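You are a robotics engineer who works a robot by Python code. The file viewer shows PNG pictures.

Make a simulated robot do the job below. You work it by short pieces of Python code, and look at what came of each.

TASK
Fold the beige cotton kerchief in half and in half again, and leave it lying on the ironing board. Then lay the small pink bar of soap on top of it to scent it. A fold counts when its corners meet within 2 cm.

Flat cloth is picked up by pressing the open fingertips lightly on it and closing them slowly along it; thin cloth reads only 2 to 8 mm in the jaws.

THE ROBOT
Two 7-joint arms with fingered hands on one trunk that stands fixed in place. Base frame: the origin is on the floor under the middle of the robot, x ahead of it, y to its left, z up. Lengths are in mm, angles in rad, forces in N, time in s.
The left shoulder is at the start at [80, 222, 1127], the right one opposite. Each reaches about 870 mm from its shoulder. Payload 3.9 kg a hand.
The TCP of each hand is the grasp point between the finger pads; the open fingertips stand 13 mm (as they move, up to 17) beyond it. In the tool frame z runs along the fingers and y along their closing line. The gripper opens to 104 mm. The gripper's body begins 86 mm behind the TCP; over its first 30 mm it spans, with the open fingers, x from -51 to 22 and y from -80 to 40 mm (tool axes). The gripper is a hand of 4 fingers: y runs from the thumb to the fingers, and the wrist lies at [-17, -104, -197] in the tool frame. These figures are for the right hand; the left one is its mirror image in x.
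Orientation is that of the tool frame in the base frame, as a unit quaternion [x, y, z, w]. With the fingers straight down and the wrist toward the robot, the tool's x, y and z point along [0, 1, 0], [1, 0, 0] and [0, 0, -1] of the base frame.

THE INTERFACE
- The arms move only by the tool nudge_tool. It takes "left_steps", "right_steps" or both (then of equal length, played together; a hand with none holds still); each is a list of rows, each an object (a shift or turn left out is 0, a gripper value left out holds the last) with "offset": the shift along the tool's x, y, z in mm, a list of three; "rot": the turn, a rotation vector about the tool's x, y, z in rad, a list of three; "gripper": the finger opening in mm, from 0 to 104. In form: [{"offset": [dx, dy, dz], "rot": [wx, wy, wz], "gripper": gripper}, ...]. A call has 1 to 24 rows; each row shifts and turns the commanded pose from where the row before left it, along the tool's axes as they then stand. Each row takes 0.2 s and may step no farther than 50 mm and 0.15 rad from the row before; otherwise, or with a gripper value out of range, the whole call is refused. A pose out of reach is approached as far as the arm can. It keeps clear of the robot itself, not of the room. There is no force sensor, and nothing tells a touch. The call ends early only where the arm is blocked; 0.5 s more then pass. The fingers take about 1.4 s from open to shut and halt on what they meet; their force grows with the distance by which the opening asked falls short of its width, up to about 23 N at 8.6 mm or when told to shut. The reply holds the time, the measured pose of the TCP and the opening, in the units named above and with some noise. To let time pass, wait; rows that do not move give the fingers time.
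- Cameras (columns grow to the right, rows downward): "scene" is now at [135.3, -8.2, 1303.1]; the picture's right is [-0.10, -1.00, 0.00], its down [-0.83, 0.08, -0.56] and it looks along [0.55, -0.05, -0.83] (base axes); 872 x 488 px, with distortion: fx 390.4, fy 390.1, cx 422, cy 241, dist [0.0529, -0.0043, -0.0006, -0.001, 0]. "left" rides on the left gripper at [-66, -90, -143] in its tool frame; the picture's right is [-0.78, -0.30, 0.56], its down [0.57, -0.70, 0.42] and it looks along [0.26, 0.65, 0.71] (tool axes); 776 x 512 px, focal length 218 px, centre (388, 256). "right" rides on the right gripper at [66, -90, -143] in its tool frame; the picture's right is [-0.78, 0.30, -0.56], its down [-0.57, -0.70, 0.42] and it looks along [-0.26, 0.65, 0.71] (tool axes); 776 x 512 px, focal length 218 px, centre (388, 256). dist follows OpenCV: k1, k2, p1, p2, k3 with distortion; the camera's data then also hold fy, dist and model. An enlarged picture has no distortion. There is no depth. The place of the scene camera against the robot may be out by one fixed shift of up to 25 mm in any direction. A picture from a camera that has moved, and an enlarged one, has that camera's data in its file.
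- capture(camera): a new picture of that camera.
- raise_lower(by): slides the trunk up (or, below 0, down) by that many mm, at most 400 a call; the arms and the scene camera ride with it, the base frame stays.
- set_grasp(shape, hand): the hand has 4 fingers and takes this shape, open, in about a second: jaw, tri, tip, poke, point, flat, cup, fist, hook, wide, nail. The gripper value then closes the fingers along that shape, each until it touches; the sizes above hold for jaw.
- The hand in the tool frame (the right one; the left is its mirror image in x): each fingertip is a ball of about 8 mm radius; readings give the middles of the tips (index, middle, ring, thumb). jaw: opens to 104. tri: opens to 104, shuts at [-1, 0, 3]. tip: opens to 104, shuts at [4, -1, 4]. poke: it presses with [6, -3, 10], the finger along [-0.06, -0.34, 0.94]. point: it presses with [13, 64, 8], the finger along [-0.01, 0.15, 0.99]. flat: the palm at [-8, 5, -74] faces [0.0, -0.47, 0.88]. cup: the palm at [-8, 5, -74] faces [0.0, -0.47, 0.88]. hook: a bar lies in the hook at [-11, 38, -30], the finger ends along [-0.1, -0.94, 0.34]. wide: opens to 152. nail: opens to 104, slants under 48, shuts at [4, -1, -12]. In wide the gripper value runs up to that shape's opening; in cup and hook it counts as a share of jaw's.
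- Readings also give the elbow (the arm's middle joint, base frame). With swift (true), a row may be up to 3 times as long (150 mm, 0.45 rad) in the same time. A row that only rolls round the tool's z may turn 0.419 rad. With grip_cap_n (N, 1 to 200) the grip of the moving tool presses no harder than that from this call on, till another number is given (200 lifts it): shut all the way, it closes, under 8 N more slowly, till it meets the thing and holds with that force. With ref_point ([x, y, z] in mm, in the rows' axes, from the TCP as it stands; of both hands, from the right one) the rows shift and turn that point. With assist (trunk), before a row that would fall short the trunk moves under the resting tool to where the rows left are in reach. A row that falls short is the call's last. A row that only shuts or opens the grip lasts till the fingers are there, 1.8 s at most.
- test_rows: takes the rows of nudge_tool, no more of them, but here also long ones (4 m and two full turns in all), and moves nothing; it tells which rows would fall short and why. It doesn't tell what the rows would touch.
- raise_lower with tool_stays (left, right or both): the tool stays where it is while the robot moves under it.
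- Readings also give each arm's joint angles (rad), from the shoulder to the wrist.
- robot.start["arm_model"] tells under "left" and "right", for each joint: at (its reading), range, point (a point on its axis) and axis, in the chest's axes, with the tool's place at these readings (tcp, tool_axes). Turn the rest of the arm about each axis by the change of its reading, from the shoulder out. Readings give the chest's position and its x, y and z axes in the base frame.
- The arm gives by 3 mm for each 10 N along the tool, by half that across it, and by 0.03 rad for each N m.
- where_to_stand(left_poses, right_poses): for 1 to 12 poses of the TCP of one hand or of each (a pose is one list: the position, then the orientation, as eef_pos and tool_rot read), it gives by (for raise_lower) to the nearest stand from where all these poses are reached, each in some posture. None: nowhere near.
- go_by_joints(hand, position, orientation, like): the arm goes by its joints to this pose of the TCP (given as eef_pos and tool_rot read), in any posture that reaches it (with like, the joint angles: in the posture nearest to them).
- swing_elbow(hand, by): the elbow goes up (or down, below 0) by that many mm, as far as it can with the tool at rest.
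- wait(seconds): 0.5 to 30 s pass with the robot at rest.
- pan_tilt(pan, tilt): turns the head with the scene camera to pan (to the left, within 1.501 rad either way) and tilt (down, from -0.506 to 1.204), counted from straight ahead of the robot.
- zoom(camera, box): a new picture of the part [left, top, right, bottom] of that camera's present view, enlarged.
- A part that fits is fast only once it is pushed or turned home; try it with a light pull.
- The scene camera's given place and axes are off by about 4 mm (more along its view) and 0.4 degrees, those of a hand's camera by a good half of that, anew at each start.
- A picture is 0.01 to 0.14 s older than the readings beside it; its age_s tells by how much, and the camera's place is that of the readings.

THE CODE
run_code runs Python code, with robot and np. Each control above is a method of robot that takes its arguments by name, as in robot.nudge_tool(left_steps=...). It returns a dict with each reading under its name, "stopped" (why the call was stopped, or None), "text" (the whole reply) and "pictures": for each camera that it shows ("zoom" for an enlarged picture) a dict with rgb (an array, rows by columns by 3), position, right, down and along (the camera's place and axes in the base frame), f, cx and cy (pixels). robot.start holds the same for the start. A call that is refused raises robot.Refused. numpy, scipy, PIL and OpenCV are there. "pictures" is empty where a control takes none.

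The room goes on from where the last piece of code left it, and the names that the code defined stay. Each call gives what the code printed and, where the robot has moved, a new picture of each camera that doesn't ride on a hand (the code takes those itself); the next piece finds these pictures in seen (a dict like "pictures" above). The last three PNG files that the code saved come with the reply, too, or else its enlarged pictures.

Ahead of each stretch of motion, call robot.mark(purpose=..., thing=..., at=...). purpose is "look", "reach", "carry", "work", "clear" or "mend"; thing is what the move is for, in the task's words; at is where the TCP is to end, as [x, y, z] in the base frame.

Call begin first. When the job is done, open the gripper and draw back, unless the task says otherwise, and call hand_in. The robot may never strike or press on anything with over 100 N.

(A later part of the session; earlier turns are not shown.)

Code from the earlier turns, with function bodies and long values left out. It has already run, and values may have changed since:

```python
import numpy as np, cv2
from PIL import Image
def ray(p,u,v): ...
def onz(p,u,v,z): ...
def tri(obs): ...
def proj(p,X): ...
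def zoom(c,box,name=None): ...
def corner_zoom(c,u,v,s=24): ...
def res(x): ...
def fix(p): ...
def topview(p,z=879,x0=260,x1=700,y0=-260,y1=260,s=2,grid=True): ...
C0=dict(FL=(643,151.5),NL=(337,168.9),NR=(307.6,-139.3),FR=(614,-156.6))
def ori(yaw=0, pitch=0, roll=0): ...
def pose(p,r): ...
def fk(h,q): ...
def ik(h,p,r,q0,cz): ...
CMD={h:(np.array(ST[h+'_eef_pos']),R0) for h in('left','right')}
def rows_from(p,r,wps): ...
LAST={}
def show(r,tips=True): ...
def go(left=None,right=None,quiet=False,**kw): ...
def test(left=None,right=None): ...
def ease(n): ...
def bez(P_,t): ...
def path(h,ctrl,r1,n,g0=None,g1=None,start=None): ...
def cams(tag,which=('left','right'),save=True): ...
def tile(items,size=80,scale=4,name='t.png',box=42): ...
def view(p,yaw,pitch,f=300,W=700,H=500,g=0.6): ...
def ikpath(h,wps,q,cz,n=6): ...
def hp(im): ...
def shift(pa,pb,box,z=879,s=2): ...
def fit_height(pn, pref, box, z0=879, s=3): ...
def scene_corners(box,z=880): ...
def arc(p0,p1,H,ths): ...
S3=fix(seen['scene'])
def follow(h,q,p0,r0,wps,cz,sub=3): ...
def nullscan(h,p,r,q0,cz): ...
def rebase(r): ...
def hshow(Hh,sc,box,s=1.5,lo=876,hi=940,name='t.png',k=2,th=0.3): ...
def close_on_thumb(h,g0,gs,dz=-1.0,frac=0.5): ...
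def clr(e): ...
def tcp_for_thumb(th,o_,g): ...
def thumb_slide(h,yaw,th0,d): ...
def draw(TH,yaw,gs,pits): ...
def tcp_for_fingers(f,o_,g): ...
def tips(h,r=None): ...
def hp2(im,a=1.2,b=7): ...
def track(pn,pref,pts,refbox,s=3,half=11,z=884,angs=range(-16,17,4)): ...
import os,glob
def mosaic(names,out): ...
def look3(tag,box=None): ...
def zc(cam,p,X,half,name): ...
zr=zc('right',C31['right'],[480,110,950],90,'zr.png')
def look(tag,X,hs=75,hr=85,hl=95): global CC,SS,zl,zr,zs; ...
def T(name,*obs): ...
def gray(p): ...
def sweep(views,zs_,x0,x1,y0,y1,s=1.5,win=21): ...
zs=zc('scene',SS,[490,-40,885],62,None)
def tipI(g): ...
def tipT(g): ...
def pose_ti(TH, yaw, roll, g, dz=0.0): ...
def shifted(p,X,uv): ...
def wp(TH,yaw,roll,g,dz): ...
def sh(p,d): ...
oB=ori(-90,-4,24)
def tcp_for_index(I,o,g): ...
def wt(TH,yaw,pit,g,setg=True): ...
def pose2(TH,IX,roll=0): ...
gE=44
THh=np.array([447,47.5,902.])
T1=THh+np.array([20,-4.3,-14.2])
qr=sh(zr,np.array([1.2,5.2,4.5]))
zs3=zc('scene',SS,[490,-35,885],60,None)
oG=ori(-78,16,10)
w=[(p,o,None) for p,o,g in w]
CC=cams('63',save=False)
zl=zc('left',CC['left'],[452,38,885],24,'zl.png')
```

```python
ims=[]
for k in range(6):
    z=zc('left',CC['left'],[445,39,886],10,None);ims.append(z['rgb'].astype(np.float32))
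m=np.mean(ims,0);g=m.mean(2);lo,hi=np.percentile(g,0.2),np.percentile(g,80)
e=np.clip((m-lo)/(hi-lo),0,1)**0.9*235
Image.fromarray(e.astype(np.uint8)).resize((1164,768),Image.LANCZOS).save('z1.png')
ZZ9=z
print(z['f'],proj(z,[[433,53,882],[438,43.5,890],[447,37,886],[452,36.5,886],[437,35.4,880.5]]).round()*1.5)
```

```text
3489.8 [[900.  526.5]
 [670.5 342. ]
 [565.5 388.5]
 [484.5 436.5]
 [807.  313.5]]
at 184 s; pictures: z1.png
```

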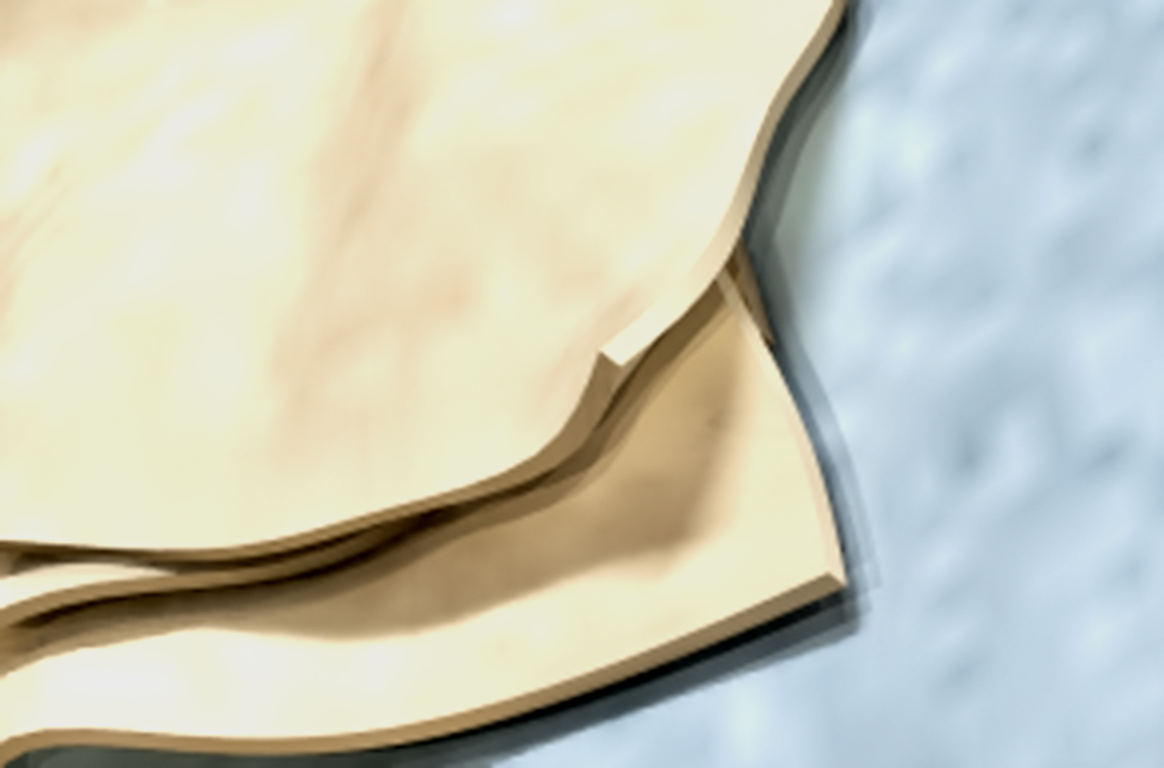

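```python
w=path('left',[[452,95,922],[445,76,918],[444.8,75,908]],oB,7)
robot.mark(purpose='mend',thing='corners of the beige cotton kerchief',at=[445,75,908])
r=go(w,None)
tp=tips('left');print(tp.round(1))
look('64',[442,45,887],hs=24,hr=28,hl=38)
print(proj(zl,tp).round())
```

```text
t 186.0 stopped None
left [447.4  72.7 908.5] err [ 2.6 -2.3  0.5] rot err [-0.002 -0.008 -0.   ] gap 27.8
   tips [[-8.3, 19.8, 3.4], [11.4, 21.3, 2.9], [30.4, 20.5, -0.6], [-0.6, -21.6, 1.7]] z [900.6 909.1 920.2 908.2]
right [ 348.  -158.8  935. ] err [ 0.  -0.8 -1. ] rot err [-0.001  0.    -0.003] gap 26.0
   tips [[8.9, 20.2, 4.0], [-11.3, 20.3, 4.0], [-30.6, 19.4, -0.3], [0.6, -21.2, 2.3]] z [925.1 927.8 934.8 937.8]
[[441.3  53.4 900.6]
 [459.   51.3 909.1]
 [474.8  51.4 920.2]
 [447.6  94.4 908.2]]
[[339. 301.]
 [219. 371.]
 [ 98. 442.]
 [389. 616.]]
at 186 s; pictures: scene, zs.png, zr.png, zl.png
```

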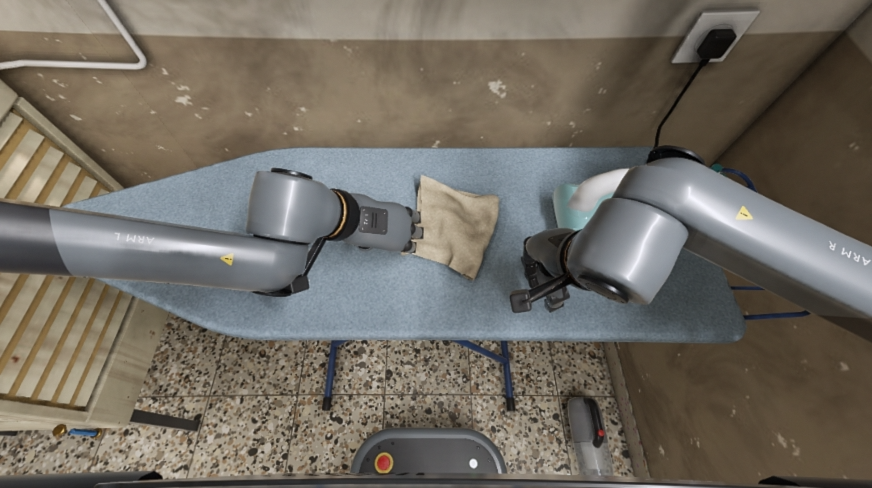

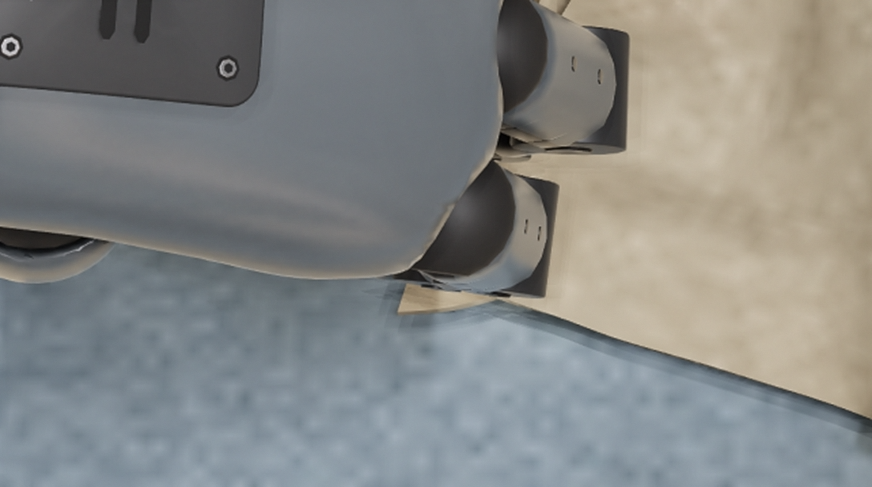

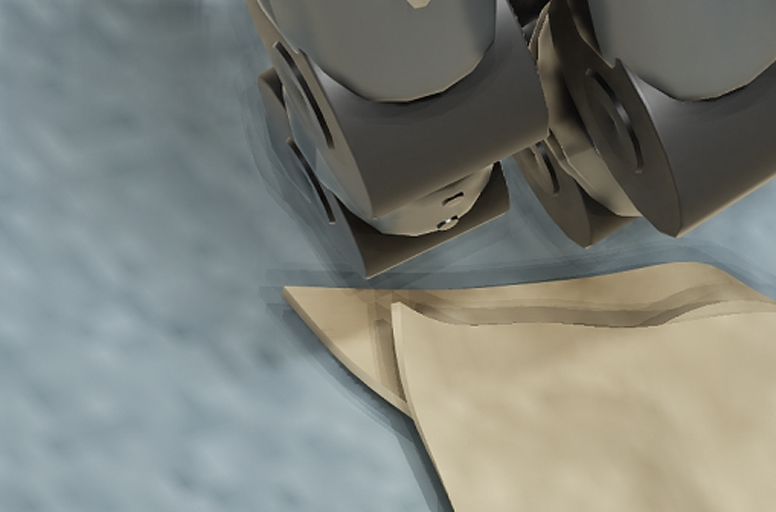

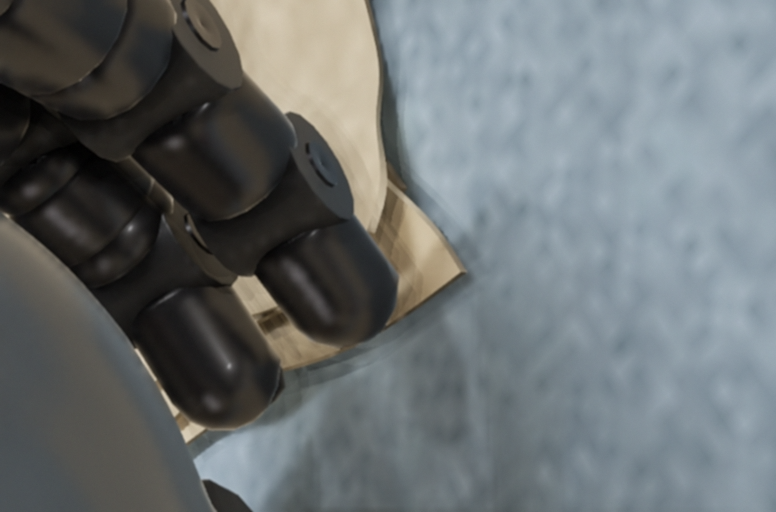

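```python
ql=shifted(zl,tp[0],(340,290))
print('BR',onz(ql,466,272,881.5).round(1),'end edge',onz(ql,390,323,881.5).round(1),'near edge',onz(ql,430,218,882).round(1),'TR',onz(ql,405,188,880.5).round(1))
```

```text
shift [0.9 1.  0. ]
BR [436.9  52.7 881.5] end edge [453.8  47.9 881.5] near edge [437.6  42.2 882. ] TR [440.3  33.6 880.5]
at 186 s; pictures: none, as the robot has not moved
```

```python
zp=896.0
c=np.array([443.2,71.2])
w=[([c[0]+0.3,c[1]+1.5,902],oB,None),([c[0],c[1],897.8],oB,None),([c[0],c[1],zp],oB,None)]
w+=[([c[0]+a,c[1]+b,zp],oB,None) for a,b in ((1,-2.5),(2.8,-7),(4.5,-11),(5.3,-13.5))]
robot.mark(purpose='mend',thing='corners of the beige cotton kerchief',at=[448,58,896])
r=go(w,None)
tp=tips('left');print(tp.round(1))
look('65',[444,40,886],hs=24,hr=28,hl=38)
print(proj(zl,tp).round())
```

```text
t 187.8 stopped None
left [448.3  57.1 898.3] err [-0.2 -0.6  2.3] rot err [-0.004 -0.004 -0.003] gap 26.5
   tips [[-7.8, 17.6, 4.5], [11.4, 21.3, 2.9], [30.4, 20.5, -0.6], [-0.6, -21.6, 1.7]] z [889.8 898.9 910.  897.9]
right [ 347.1 -157.1  935.7] err [-0.9  0.9 -0.3] rot err [-0.002 -0.001 -0.003] gap 26.0
   tips [[8.9, 20.2, 4.0], [-11.3, 20.3, 4.0], [-30.6, 19.4, -0.3], [0.6, -21.2, 2.3]] z [925.8 928.5 935.5 938.5]
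[[443.   40.  889.8]
 [459.8  35.7 898.9]
 [475.7  35.7 910. ]
 [448.5  78.8 897.9]]
[[371. 256.]
 [244. 308.]
 [124. 379.]
 [414. 551.]]
at 188 s; pictures: scene, zs.png, zr.png, zl.png
```

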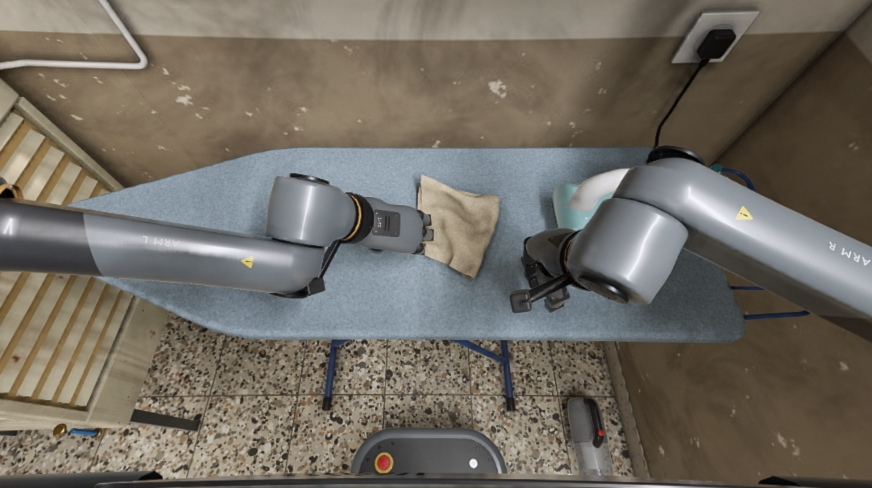

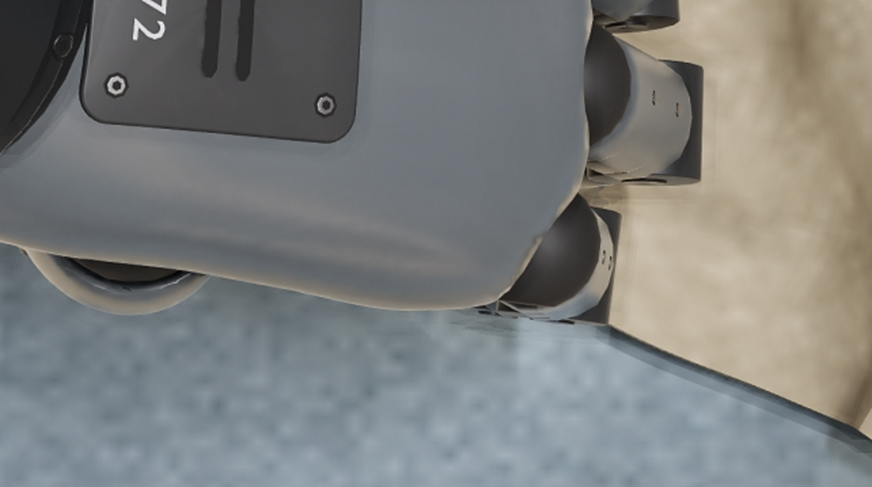

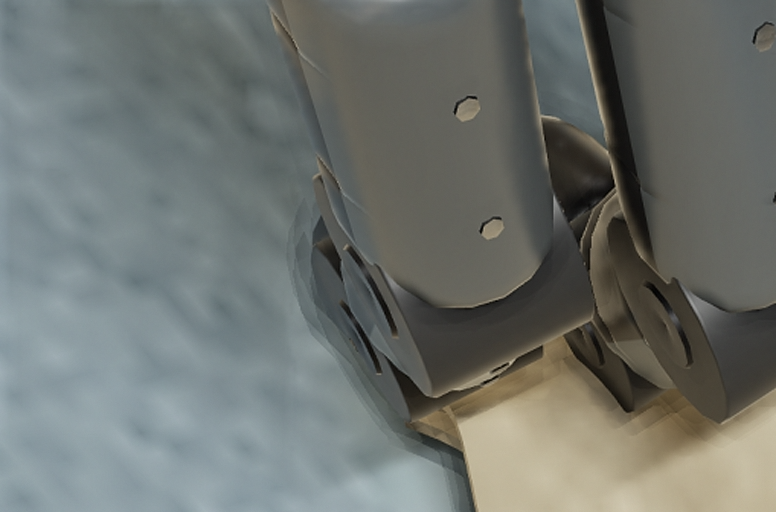

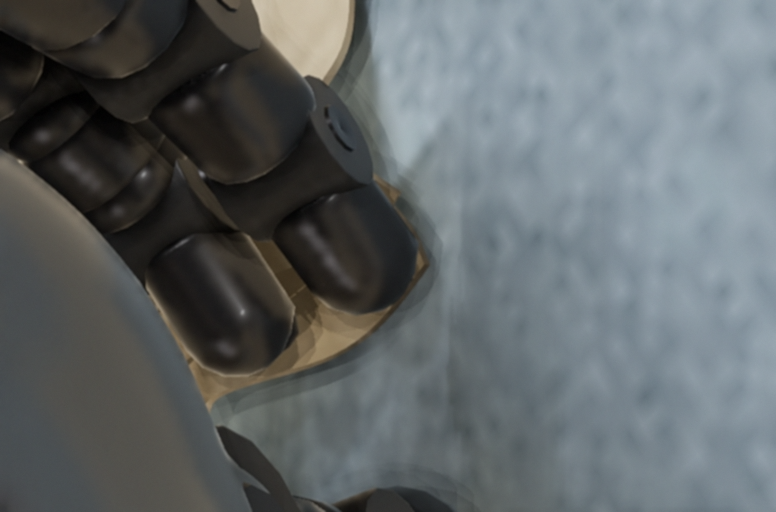

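```python
p0,o0=CMD['left']
oH=ori(-80,22,8)
w=[(p0+[0,-0.5,3.5],o0,None),(p0+[-2,2,10],o0,None),(p0+[-5,9,22],o0,None)]
w+=path('left',[[440,95,940],[440,150,940]],oH,7,start=(w[-1][0],o0))
print(test(w,None),(w[-1][0]+oH.apply([-66,-90,-143])).round(),(w[-1][0]+oH.apply([17,-104,-197])).round())
robot.mark(purpose='reach',thing='small pink bar of soap',at=[440,150,940])
r=go(w,None)
look('66',[446,40,885],hs=20,hr=24,hl=18)
```

```text
every row is in reach
left fingertips at the last pose, as now bent (base frame): [[437.0, 129.0, 941.0], [455.0, 131.0, 946.0], [474.0, 136.0, 951.0], [438.0, 168.0, 929.0]] [ 333.  266. 1029.] [ 400.  316. 1084.]
t 190.4 stopped None
left [441.6 148.3 941. ] err [ 1.6 -1.7  1. ] rot err [-0.003 -0.002  0.005] gap 28.7
   tips [[-9.1, 21.2, 4.0], [11.4, 21.3, 2.9], [30.4, 20.5, -0.6], [-0.6, -21.6, 1.7]] z [944.2 947.9 953.2 931.2]
right [ 348.3 -156.9  935.2] err [ 0.3  1.1 -0.8] rot err [-0.001  0.    -0.003] gap 26.0
   tips [[8.9, 20.2, 4.0], [-11.3, 20.3, 4.0], [-30.6, 19.4, -0.3], [0.6, -21.2, 2.3]] z [925.3 928.  935.  938. ]
at 190 s; pictures: scene, zs.png, zr.png, zl.png
```

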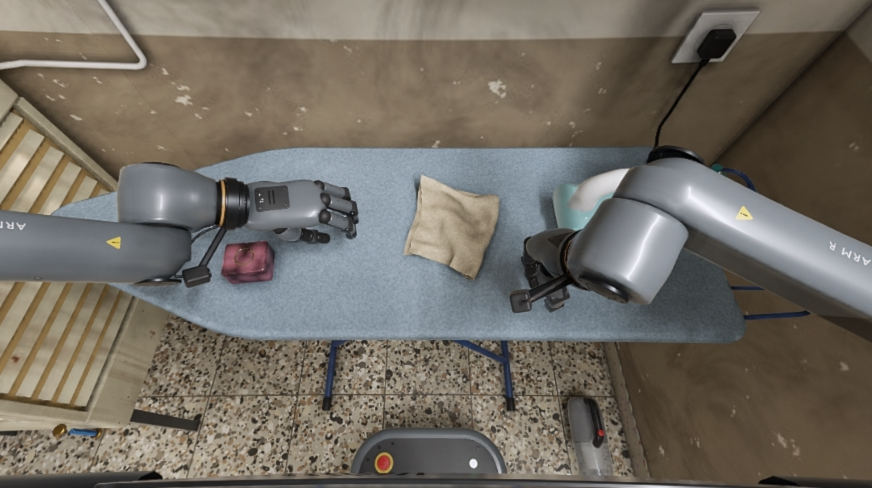

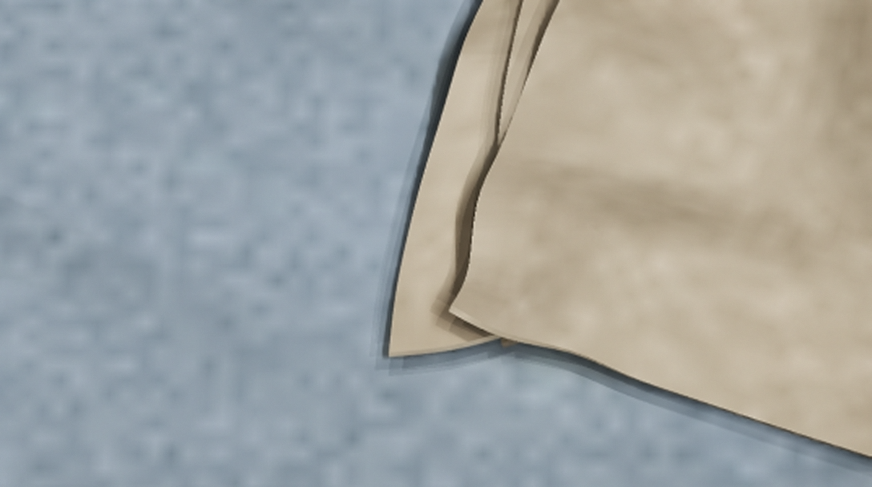

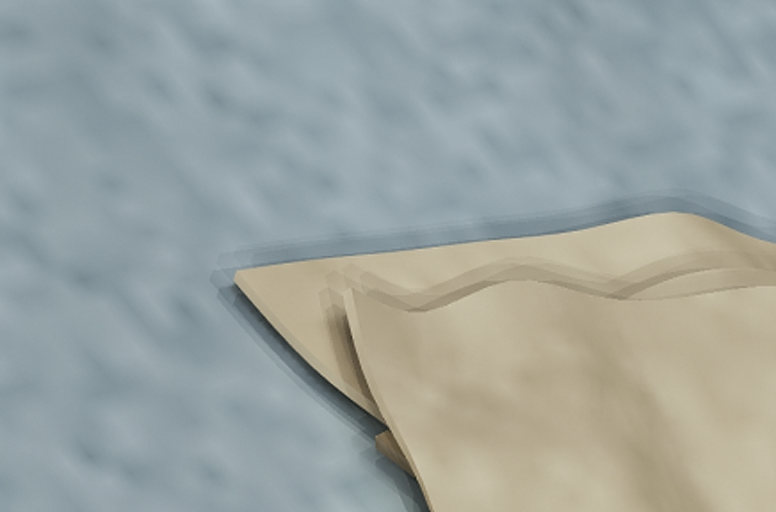

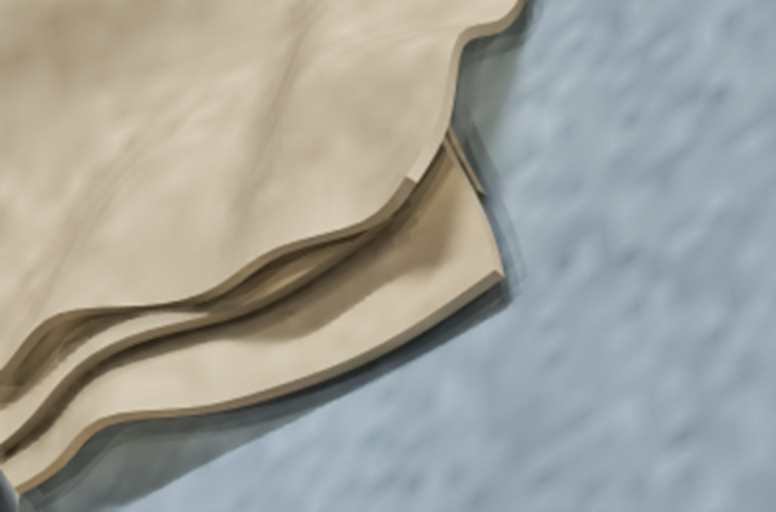

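```python
BRs=onz(zs,389,356,881);print('BR',BRs.round(1),'TR',onz(zs,503,346,880.5).round(1),'TL',onz(zs,449,311,888).round(1))
ims=[]
for k in range(5):
    z=zc('left',CC['left'],[444,39,885],9,None);ims.append(z['rgb'].astype(np.float32))
m=np.mean(ims,0);g=m.mean(2);lo,hi=np.percentile(g,0.2),np.percentile(g,80)
Image.fromarray((np.clip((m-lo)/(hi-lo),0,1)**0.9*235).astype(np.uint8)).resize((1164,768),Image.LANCZOS).save('z1.png')
ql=shifted(zl,BRs+[0,0,1],(499,271))
for zz in (884,886): print('B-top edge end',zz,onz(ql,365,232,zz).round(1))
pin=BRs
T('TL',(zs,449,311),(ql,408,178));T('TR',(zs,503,346),(ql,484,195))
zl4=zc('left',CC['left'],[560,20,895],30,'z2.png')
```

```text
BR [432.   47.9 881. ] TR [433.8  32.4 880.5] TL [435.2  39.6 888. ]
shift [-4.  -0.6 -2. ]
B-top edge end 884 [445.3  33.1 884. ]
B-top edge end 886 [443.7  36.3 886. ]
TL [434.7  39.6 890. ] [0.5 0.5] rel [ 3. -8.  9.] d 12.5
TR [434.5  32.4 879.5] [0.1 0.1] rel [  2. -15.  -1.] d 15.7
at 190 s; pictures: z1.png, z2.png
```

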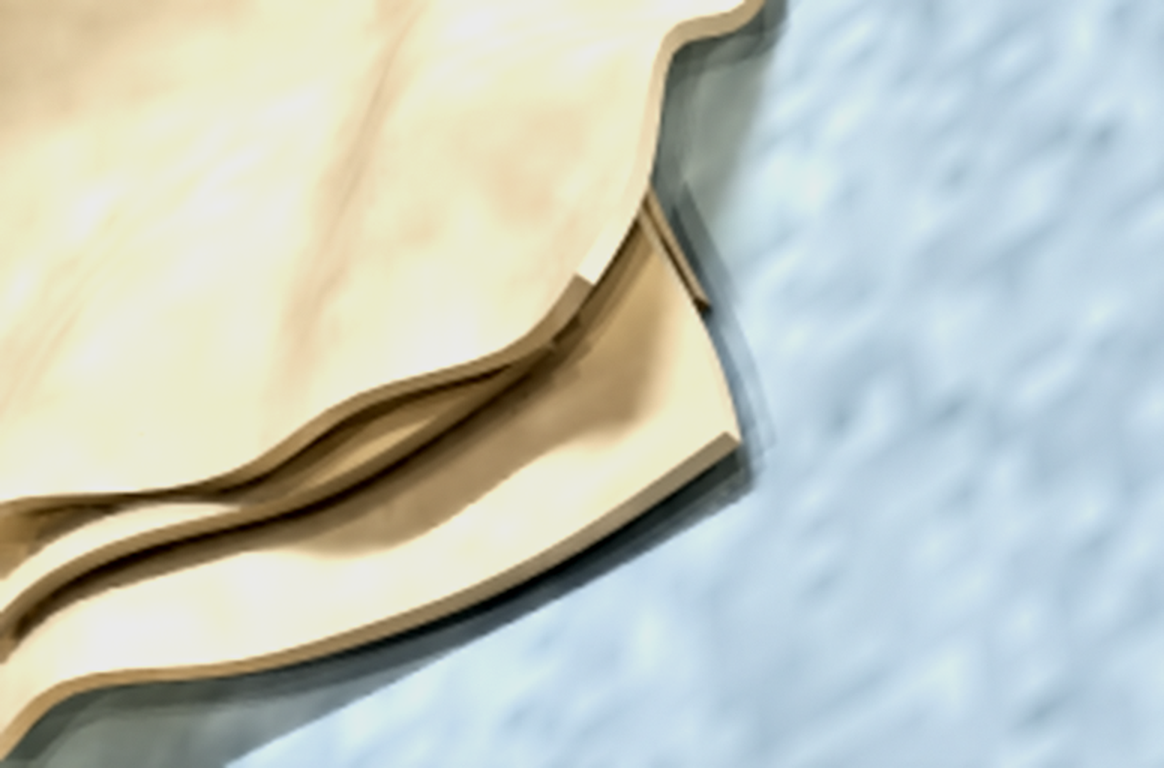

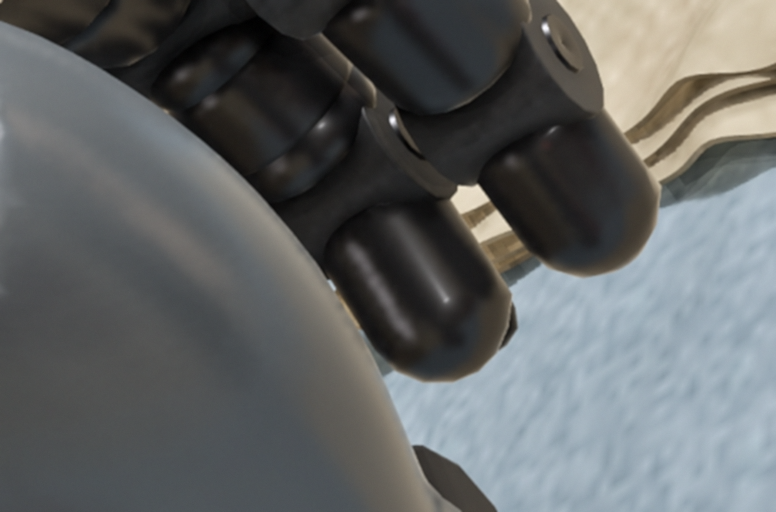

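```python
qz=sh(z,np.array(ql['position'])-np.array(zl['position']))
for zz in (884,886): print('BL',onz(qz,370.7,230,zz).round(1))
zo=zc('scene',SS,[411,291,900],28,'z1.png')
Image.fromarray(np.hstack([topview(zo,916,360,460,240,340,5),topview(zo,880,360,460,240,340,5)])).save('z2.png')
zs3=zc('scene',SS,[490,-35,885],60,None);Image.fromarray(topview(zs3,884,360,630,-160,100,3)).save('top.png')
```

```text
BL [441.8  34.  884. ]
BL [440.2  37.3 886. ]
at 190 s; pictures: z1.png, z2.png, top.png
```

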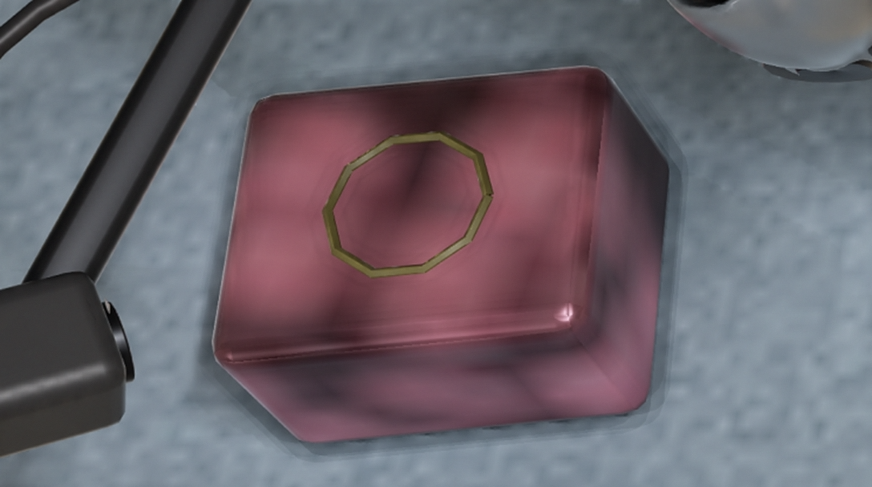

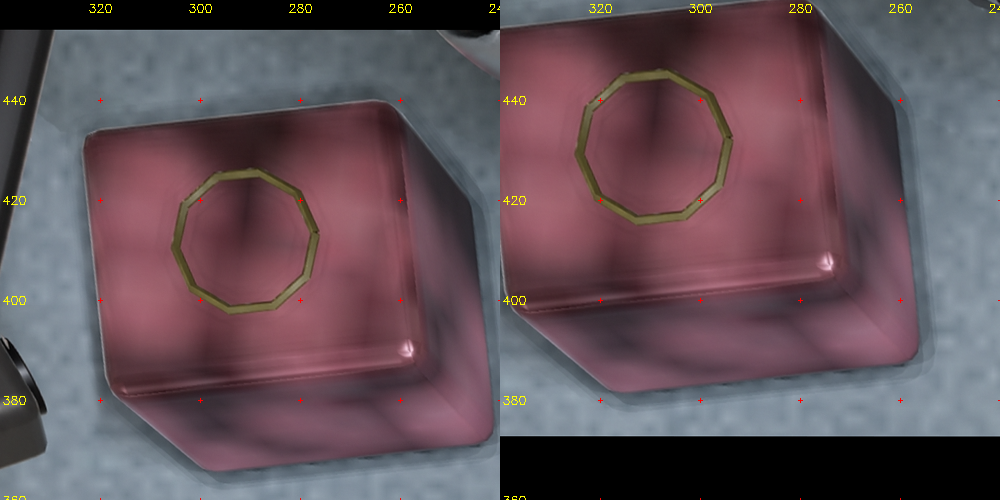

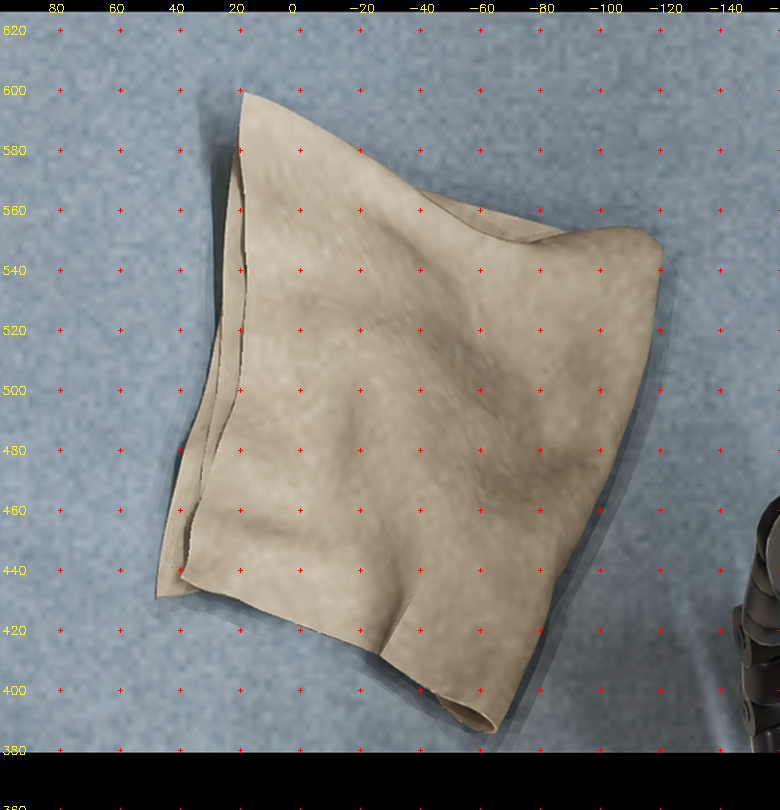

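```python
oS=ori(-84,0,0)
w=path('left',[[432,185,985],[405,293,990],[404,293,935]],oS,10)
gs=[36,48,60,72,84,88,None,None,None,None]
w=[(p,o,g) for (p,o,_),g in zip(w,gs)]
print(test(w,None))
q=np.array(LAST['left_joint angles']);print(LAST['left_elbow'])
g=26
for (qq,e,el),x in list(zip(follow('left',q,*CMD['left'],w+[([404,293,905],oS,None)],1285.5),w+[(np.array([404,293,905]),oS,None)])):
    g=x[2] or g
    print(np.round(x[0]),qq.round(2),np.round(e,1),el.round(),'thumb',(x[0]+x[1].apply(tipT(g))).round(),'index',(x[0]+x[1].apply(tipI(g))).round())
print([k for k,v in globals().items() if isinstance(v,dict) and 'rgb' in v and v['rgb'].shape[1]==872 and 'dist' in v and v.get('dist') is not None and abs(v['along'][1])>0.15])
Image.fromarray(robot.start['pictures']['scene']['rgb']).save('s0.png')
print(sorted(glob.glob('*.png'),key=os.path.getmtime)[:30])
```

```text
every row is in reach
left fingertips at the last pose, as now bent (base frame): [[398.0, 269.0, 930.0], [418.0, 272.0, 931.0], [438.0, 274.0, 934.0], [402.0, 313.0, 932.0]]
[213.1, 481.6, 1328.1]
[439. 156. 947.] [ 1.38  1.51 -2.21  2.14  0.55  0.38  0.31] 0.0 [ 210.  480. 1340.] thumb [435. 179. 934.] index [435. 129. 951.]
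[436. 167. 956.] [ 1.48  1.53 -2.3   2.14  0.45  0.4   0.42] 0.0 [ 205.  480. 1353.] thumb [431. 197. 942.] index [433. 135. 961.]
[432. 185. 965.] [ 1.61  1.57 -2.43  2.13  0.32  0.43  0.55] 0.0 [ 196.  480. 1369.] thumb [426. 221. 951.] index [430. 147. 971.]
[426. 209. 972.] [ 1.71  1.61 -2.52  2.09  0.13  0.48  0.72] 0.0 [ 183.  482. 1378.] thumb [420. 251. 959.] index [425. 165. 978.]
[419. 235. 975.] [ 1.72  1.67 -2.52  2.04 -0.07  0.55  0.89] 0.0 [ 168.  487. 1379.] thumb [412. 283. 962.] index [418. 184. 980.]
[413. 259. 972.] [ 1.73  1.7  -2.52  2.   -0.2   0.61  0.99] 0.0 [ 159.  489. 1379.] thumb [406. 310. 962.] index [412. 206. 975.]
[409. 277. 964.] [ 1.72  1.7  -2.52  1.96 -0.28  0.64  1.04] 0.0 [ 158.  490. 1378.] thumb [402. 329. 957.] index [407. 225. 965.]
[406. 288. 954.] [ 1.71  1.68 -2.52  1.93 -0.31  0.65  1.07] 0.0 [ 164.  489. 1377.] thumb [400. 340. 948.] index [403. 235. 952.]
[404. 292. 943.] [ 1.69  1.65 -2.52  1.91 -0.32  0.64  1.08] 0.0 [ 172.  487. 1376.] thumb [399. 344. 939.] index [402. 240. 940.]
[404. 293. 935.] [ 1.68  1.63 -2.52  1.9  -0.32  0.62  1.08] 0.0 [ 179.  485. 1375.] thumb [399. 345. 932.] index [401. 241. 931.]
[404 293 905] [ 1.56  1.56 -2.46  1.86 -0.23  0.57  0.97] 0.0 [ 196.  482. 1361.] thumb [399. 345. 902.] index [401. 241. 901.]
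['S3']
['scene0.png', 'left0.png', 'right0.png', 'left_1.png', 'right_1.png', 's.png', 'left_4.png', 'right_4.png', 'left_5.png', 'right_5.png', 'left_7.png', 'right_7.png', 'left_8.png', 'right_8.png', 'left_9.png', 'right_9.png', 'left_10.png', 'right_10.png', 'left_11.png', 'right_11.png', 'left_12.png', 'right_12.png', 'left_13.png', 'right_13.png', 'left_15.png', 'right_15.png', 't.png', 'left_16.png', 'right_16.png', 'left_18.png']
at 190 s; pictures: scene, s0.png
```

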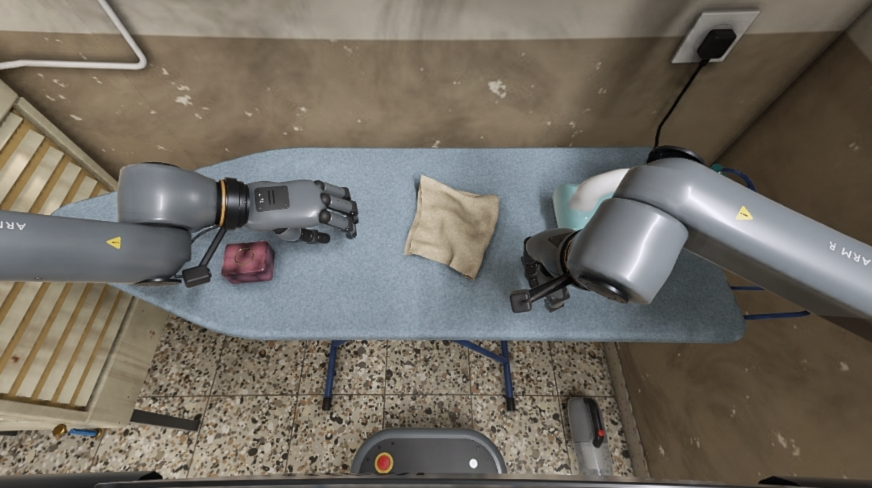

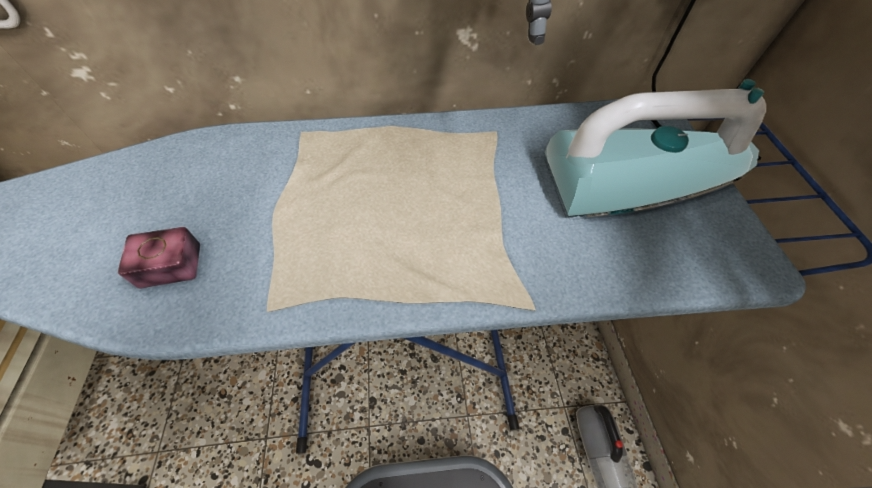

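```python
oS=ori(6,0,0)
w=path('left',[[434,185,975],[415,283,985],[415,283,938]],oS,15)
gs=[None,None,34,42,50,58,66,74,78]+[None]*6
w=[(p,o,g) for (p,o,_),g in zip(w,gs)]
print(test(w,None),max(np.linalg.norm(x['rot']) for x in rows_from(*CMD['left'],w)))
q=np.array(LAST['left_joint angles'])
g=26;w2=w+[(np.array([415,283,905.]),oS,None)]
for (qq,e,el),x in list(zip(follow('left',q,*CMD['left'],w2,1285.5),w2)):
    g=x[2] or g
    print(np.round(x[0]),qq.round(2),np.round(e,1),el.round(),'thumb',(x[0]+x[1].apply(tipT(g))).round(),'index',(x[0]+x[1].apply(tipI(g))).round())
```

```text
every row is in reach
left fingertips at the last pose, as now bent (base frame): [[438.0, 275.0, 933.0], [435.0, 295.0, 934.0], [433.0, 314.0, 937.0], [394.0, 279.0, 935.0]] 0.13863227931527883
[439. 153. 943.] [ 1.3   1.52 -2.12  2.17  0.65  0.33  0.24] 0.0 [ 204.  484. 1332.] thumb [436. 172. 932.] index [436. 131. 946.]
[438. 159. 947.] [ 1.26  1.56 -2.07  2.22  0.71  0.27  0.2 ] 0.0 [ 192.  489. 1332.] thumb [433. 177. 937.] index [437. 137. 950.]
[437. 167. 952.] [ 1.17  1.62 -1.96  2.29  0.84  0.18  0.13] 0.0 [ 174.  495. 1332.] thumb [429. 188. 941.] index [439. 141. 956.]
[435. 177. 958.] [ 0.83  1.69 -1.55  2.36  1.07  0.05 -0.04] 0.0 [ 146.  504. 1322.] thumb [422. 201. 945.] index [441. 148. 963.]
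[433. 191. 963.] [ 0.19  1.67 -0.89  2.37  0.82 -0.08  0.23] 0.0 [ 107.  511. 1295.] thumb [415. 216. 950.] index [444. 159. 968.]
[430. 206. 967.] [-0.13  1.62 -0.57  2.38  0.65 -0.17  0.44] 0.0 [  81.  513. 1282.] thumb [406. 232. 954.] index [448. 173. 973.]
[427. 222. 969.] [-0.33  1.57 -0.37  2.4   0.55 -0.27  0.58] 0.0 [  59.  513. 1272.] thumb [396. 247. 957.] index [452. 189. 975.]
[424. 237. 970.] [-0.44  1.51 -0.25  2.43  0.49 -0.39  0.68] 0.0 [  40.  511. 1260.] thumb [386. 261. 958.] index [457. 207. 975.]
[421. 252. 968.] [-0.5   1.44 -0.2   2.44  0.44 -0.52  0.76] 0.0 [  26.  508. 1246.] thumb [379. 271. 958.] index [460. 225. 972.]
[419. 264. 965.] [-0.51  1.38 -0.19  2.45  0.39 -0.64  0.84] 0.0 [  18.  504. 1232.] thumb [374. 277. 956.] index [461. 242. 967.]
[417. 272. 960.] [-0.49  1.33 -0.21  2.46  0.35 -0.75  0.92] 0.0 [  14.  501. 1218.] thumb [371. 281. 953.] index [461. 255. 960.]
[416. 278. 954.] [-0.45  1.29 -0.25  2.46  0.31 -0.86  0.99] 0.0 [  15.  497. 1204.] thumb [369. 282. 948.] index [462. 266. 952.]
[415. 281. 948.] [-0.41  1.25 -0.29  2.45  0.27 -0.95  1.05] 0.0 [  18.  494. 1192.] thumb [368. 282. 943.] index [462. 273. 945.]
[415. 283. 942.] [-0.37  1.22 -0.33  2.44  0.25 -1.02  1.09] 0.0 [  22.  490. 1181.] thumb [368. 280. 939.] index [462. 277. 939.]
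[415. 283. 938.] [-0.35  1.2  -0.36  2.43  0.23 -1.07  1.12] 0.0 [  25.  487. 1173.] thumb [368. 278. 935.] index [462. 279. 934.]
[415. 283. 905.] [-0.33  1.14 -0.44  2.35  0.14 -1.02  1.12] 0.0 [  23.  479. 1156.] thumb [368. 278. 902.] index [462. 279. 901.]
at 190 s; pictures: scene
```

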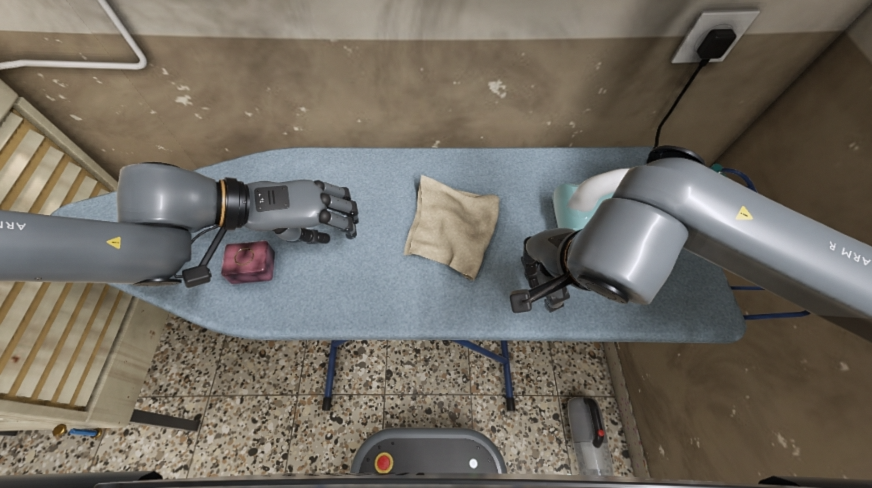

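```python
Image.fromarray(np.hstack([C0['left']['rgb'],C0['right']['rgb']])).save('m1.png')
print(robot.start['left_elbow'],robot.start['left_eef_pos'],C0['left']['position'],C0['left']['along'],C0['right']['along'])
for nm in ('C1','C2','C4','C5','C7','C8','C9','C10','C12'):
    c=globals()[nm]
    for h in c:
        p=c[h];X=np.array([[100,620,1250.]]);d=(X-p['position'])@p['along']
        if d>0:
            uv=proj(p,X)[0]
            if 0<uv[0]<776 and 0<uv[1]<512: print(nm,h,uv.round())
Image.fromarray(S3['rgb']).save('m2.png');print(S3['along'])
```

```text
Traceback (most recent call last):
  File "code157", line 1, in <module>
    Image.fromarray(np.hstack([C0['left']['rgb'],C0['right']['rgb']])).save('m1.png')
                               ~~^^^^^^^^
KeyError: 'left'
at 190 s; pictures: none, as the robot has not moved
```

```python
mosaic(['left0.png','right0.png'],'m1.png')
print(robot.start['left_elbow'],robot.start['left_eef_pos'])
for nm in ('C1','C2','C4','C5','C7','C8','C9','C10','C12','C14'):
    c=globals()[nm]
    for h in ('left','right'):
        if not isinstance(c,dict) or h not in c: continue
        p=c[h];X=np.array([[100,620,1250.]]);d=(X-p['position'])@p['along']
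        if d>0:
            uv=proj(p,X)[0]
            if 0<uv[0]<776 and 0<uv[1]<512: print(nm,h,uv.round())
Image.fromarray(S3['rgb']).save('m2.png');print(S3['along'])
```

```text
[148.3, 505.5, 1146.1] [469.5, 306.9, 1160.5]
[ 0.3792 -0.6645 -0.644 ]
at 190 s; pictures: m1.png, m2.png
```

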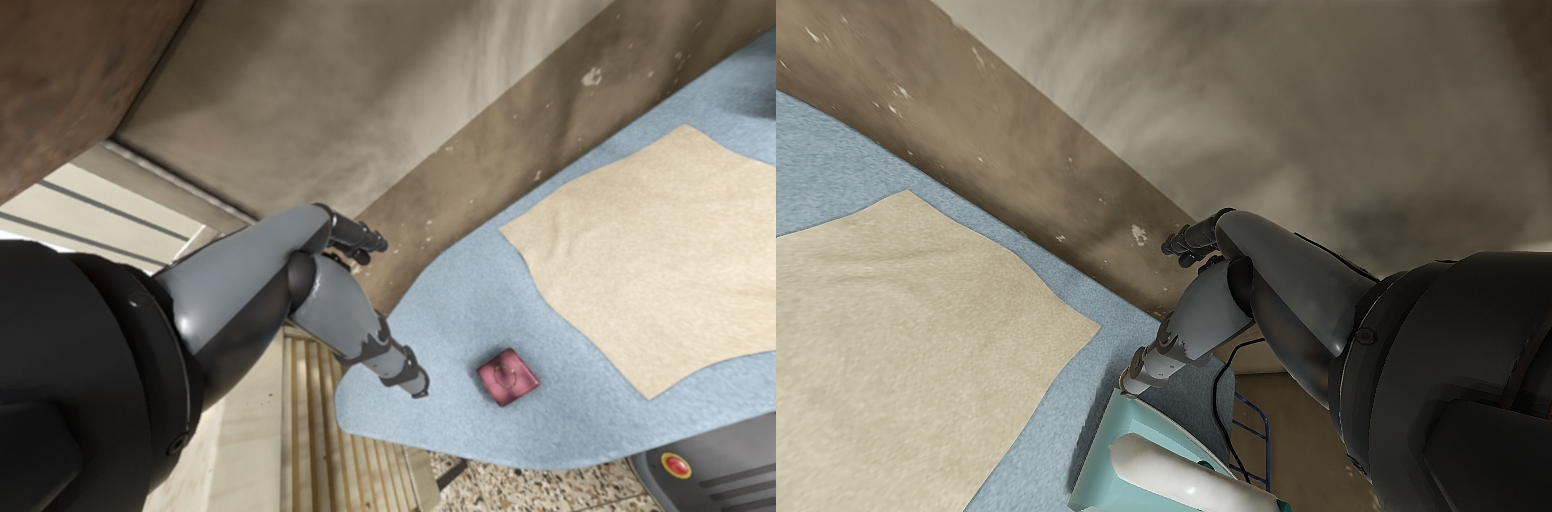

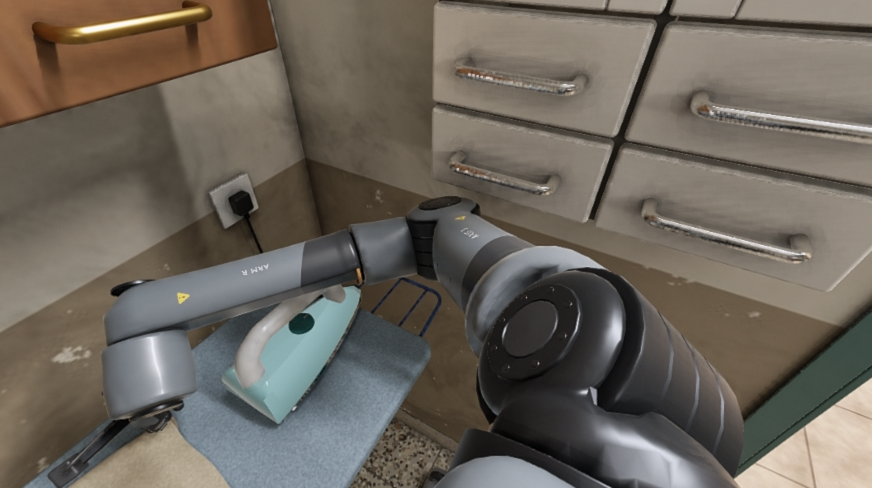

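```python
robot.mark(purpose='reach',thing='small pink bar of soap',at=[415,283,938])
r=go(w,None)
print(r['left_elbow'],r['left_joint angles'],r['right_elbow'])
tp=tips('left');print(tp.round(1))
CC=cams('67',save=False)
zl=zc('left',CC['left'],[414,290,910],95,'zl.png')
Image.fromarray(topview(zl,916,360,470,240,340,5)).save('z1.png')
```

```text
t 194.2 stopped None
left [416.  279.9 938.6] err [ 1.  -3.1  0.6] rot err [-0.001  0.001  0.003] gap 76.2
   tips [[-10.7, 46.5, 4.5], [11.8, 47.0, 4.2], [33.7, 46.6, 0.1], [-0.4, -47.9, 2.9]] z [934.  934.3 938.4 935.8]
right [ 348.4 -156.8  935.2] err [ 0.4  1.2 -0.8] rot err [-0.001  0.    -0.003] gap 26.0
   tips [[8.9, 20.2, 4.0], [-11.3, 20.3, 4.0], [-30.6, 19.4, -0.3], [0.6, -21.2, 2.3]] z [925.3 928.  935.  938. ]
[22.4, 479.1, 1156.6] [-0.347, 1.14, -0.347, 2.433, 0.225, -1.103, 1.073] [147.9, -468.0, 1148.7]
[[463.4 274.2 934. ]
 [461.5 296.7 934.3]
 [458.7 318.4 938.4]
 [368.4 274.4 935.8]]
at 194 s; pictures: scene, zl.png, z1.png
```

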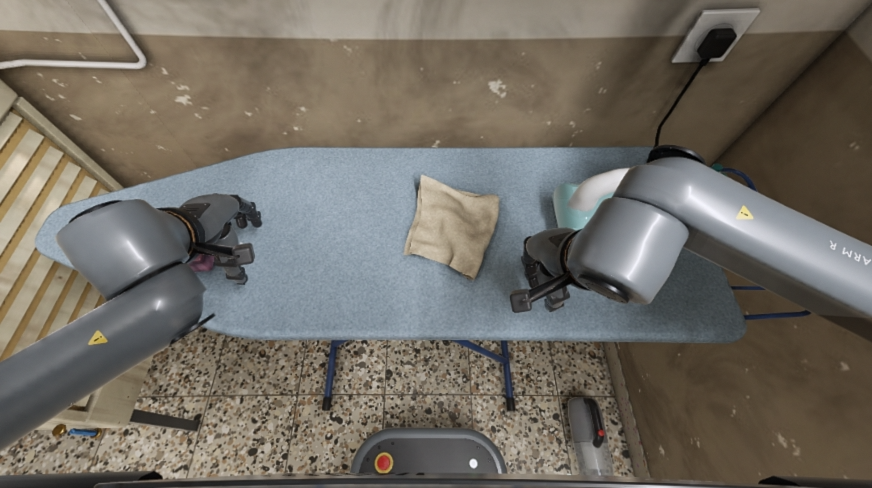

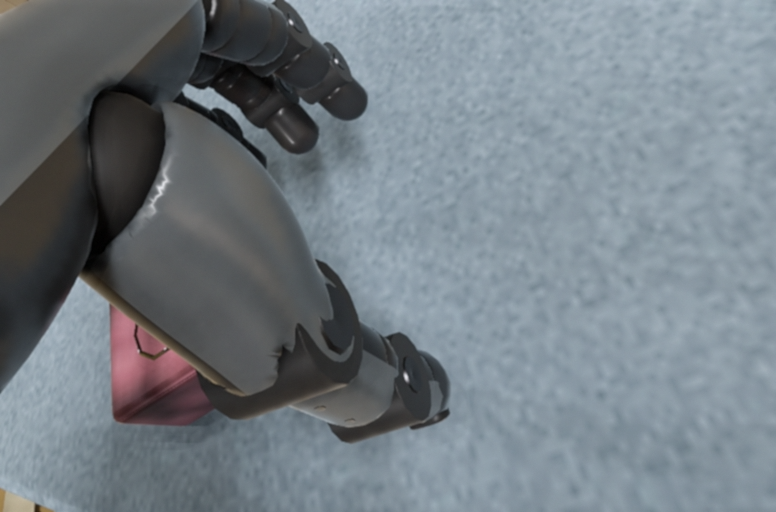

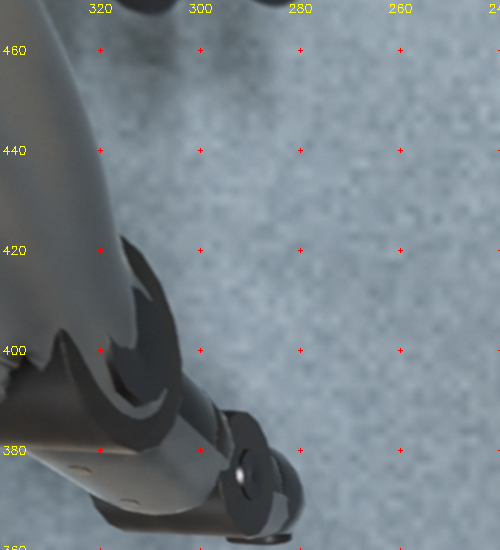

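```python
print(r['text'])
print(onz(zl,113,418,916).round(1),onz(zl,150,340,916).round(1),onz(zl,195,425,880).round(1))
X=onz(zl,150,350,916)
zd=zc('left',CC['left'],X,50,'z1.png')
SS=robot.capture(camera='scene')['pictures']['scene']
za=zc('scene',SS,[X[0],X[1],900],35,'z2.png')
Image.fromarray(CC['left']['rgb']).save('l.png')
```

```text
time_s: 194.2
left_eef_pos: [416.0, 279.9, 938.6]
left_tool_rot: [0.668, 0.744, -0.001, 0.0]
left_finger_gap: 76.2
left_shape: jaw
left_fingertips: [[-10.7, 46.5, 4.5], [11.8, 47.0, 4.2], [33.7, 46.6, 0.1], [-0.4, -47.9, 2.9]]
left_joint angles: [-0.347, 1.14, -0.347, 2.433, 0.225, -1.103, 1.073]
left_elbow: [22.4, 479.1, 1156.6]
right_eef_pos: [348.4, -156.8, 935.2]
right_tool_rot: [0.631, 0.763, -0.138, -0.025]
right_finger_gap: 26.0
right_shape: jaw
right_fingertips: [[8.9, 20.2, 4.0], [-11.3, 20.3, 4.0], [-30.6, 19.4, -0.3], [0.6, -21.2, 2.3]]
right_joint angles: [0.223, 1.086, -0.574, 2.389, -2.505, 1.52, -2.353]
right_elbow: [147.9, -468.0, 1148.7]
left joints allow a turn about the tool's z of: [0.873, -1.047]
trunk travel left (down, up): [-738.0, 202.0]
chest position: [-0.0, -0.6, 1284.7]
chest axes: [[1.0, 0.0, -0.0002], [0.0, 1.0, 0.0], [0.0002, 0.0, 1.0]]
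head pan, tilt: [0.0, 1.049]
[401.9 422.8 916. ] [425.  401.7 916. ] [398.5 415.7 880. ]
at 194 s; pictures: z1.png, z2.png, l.png
```

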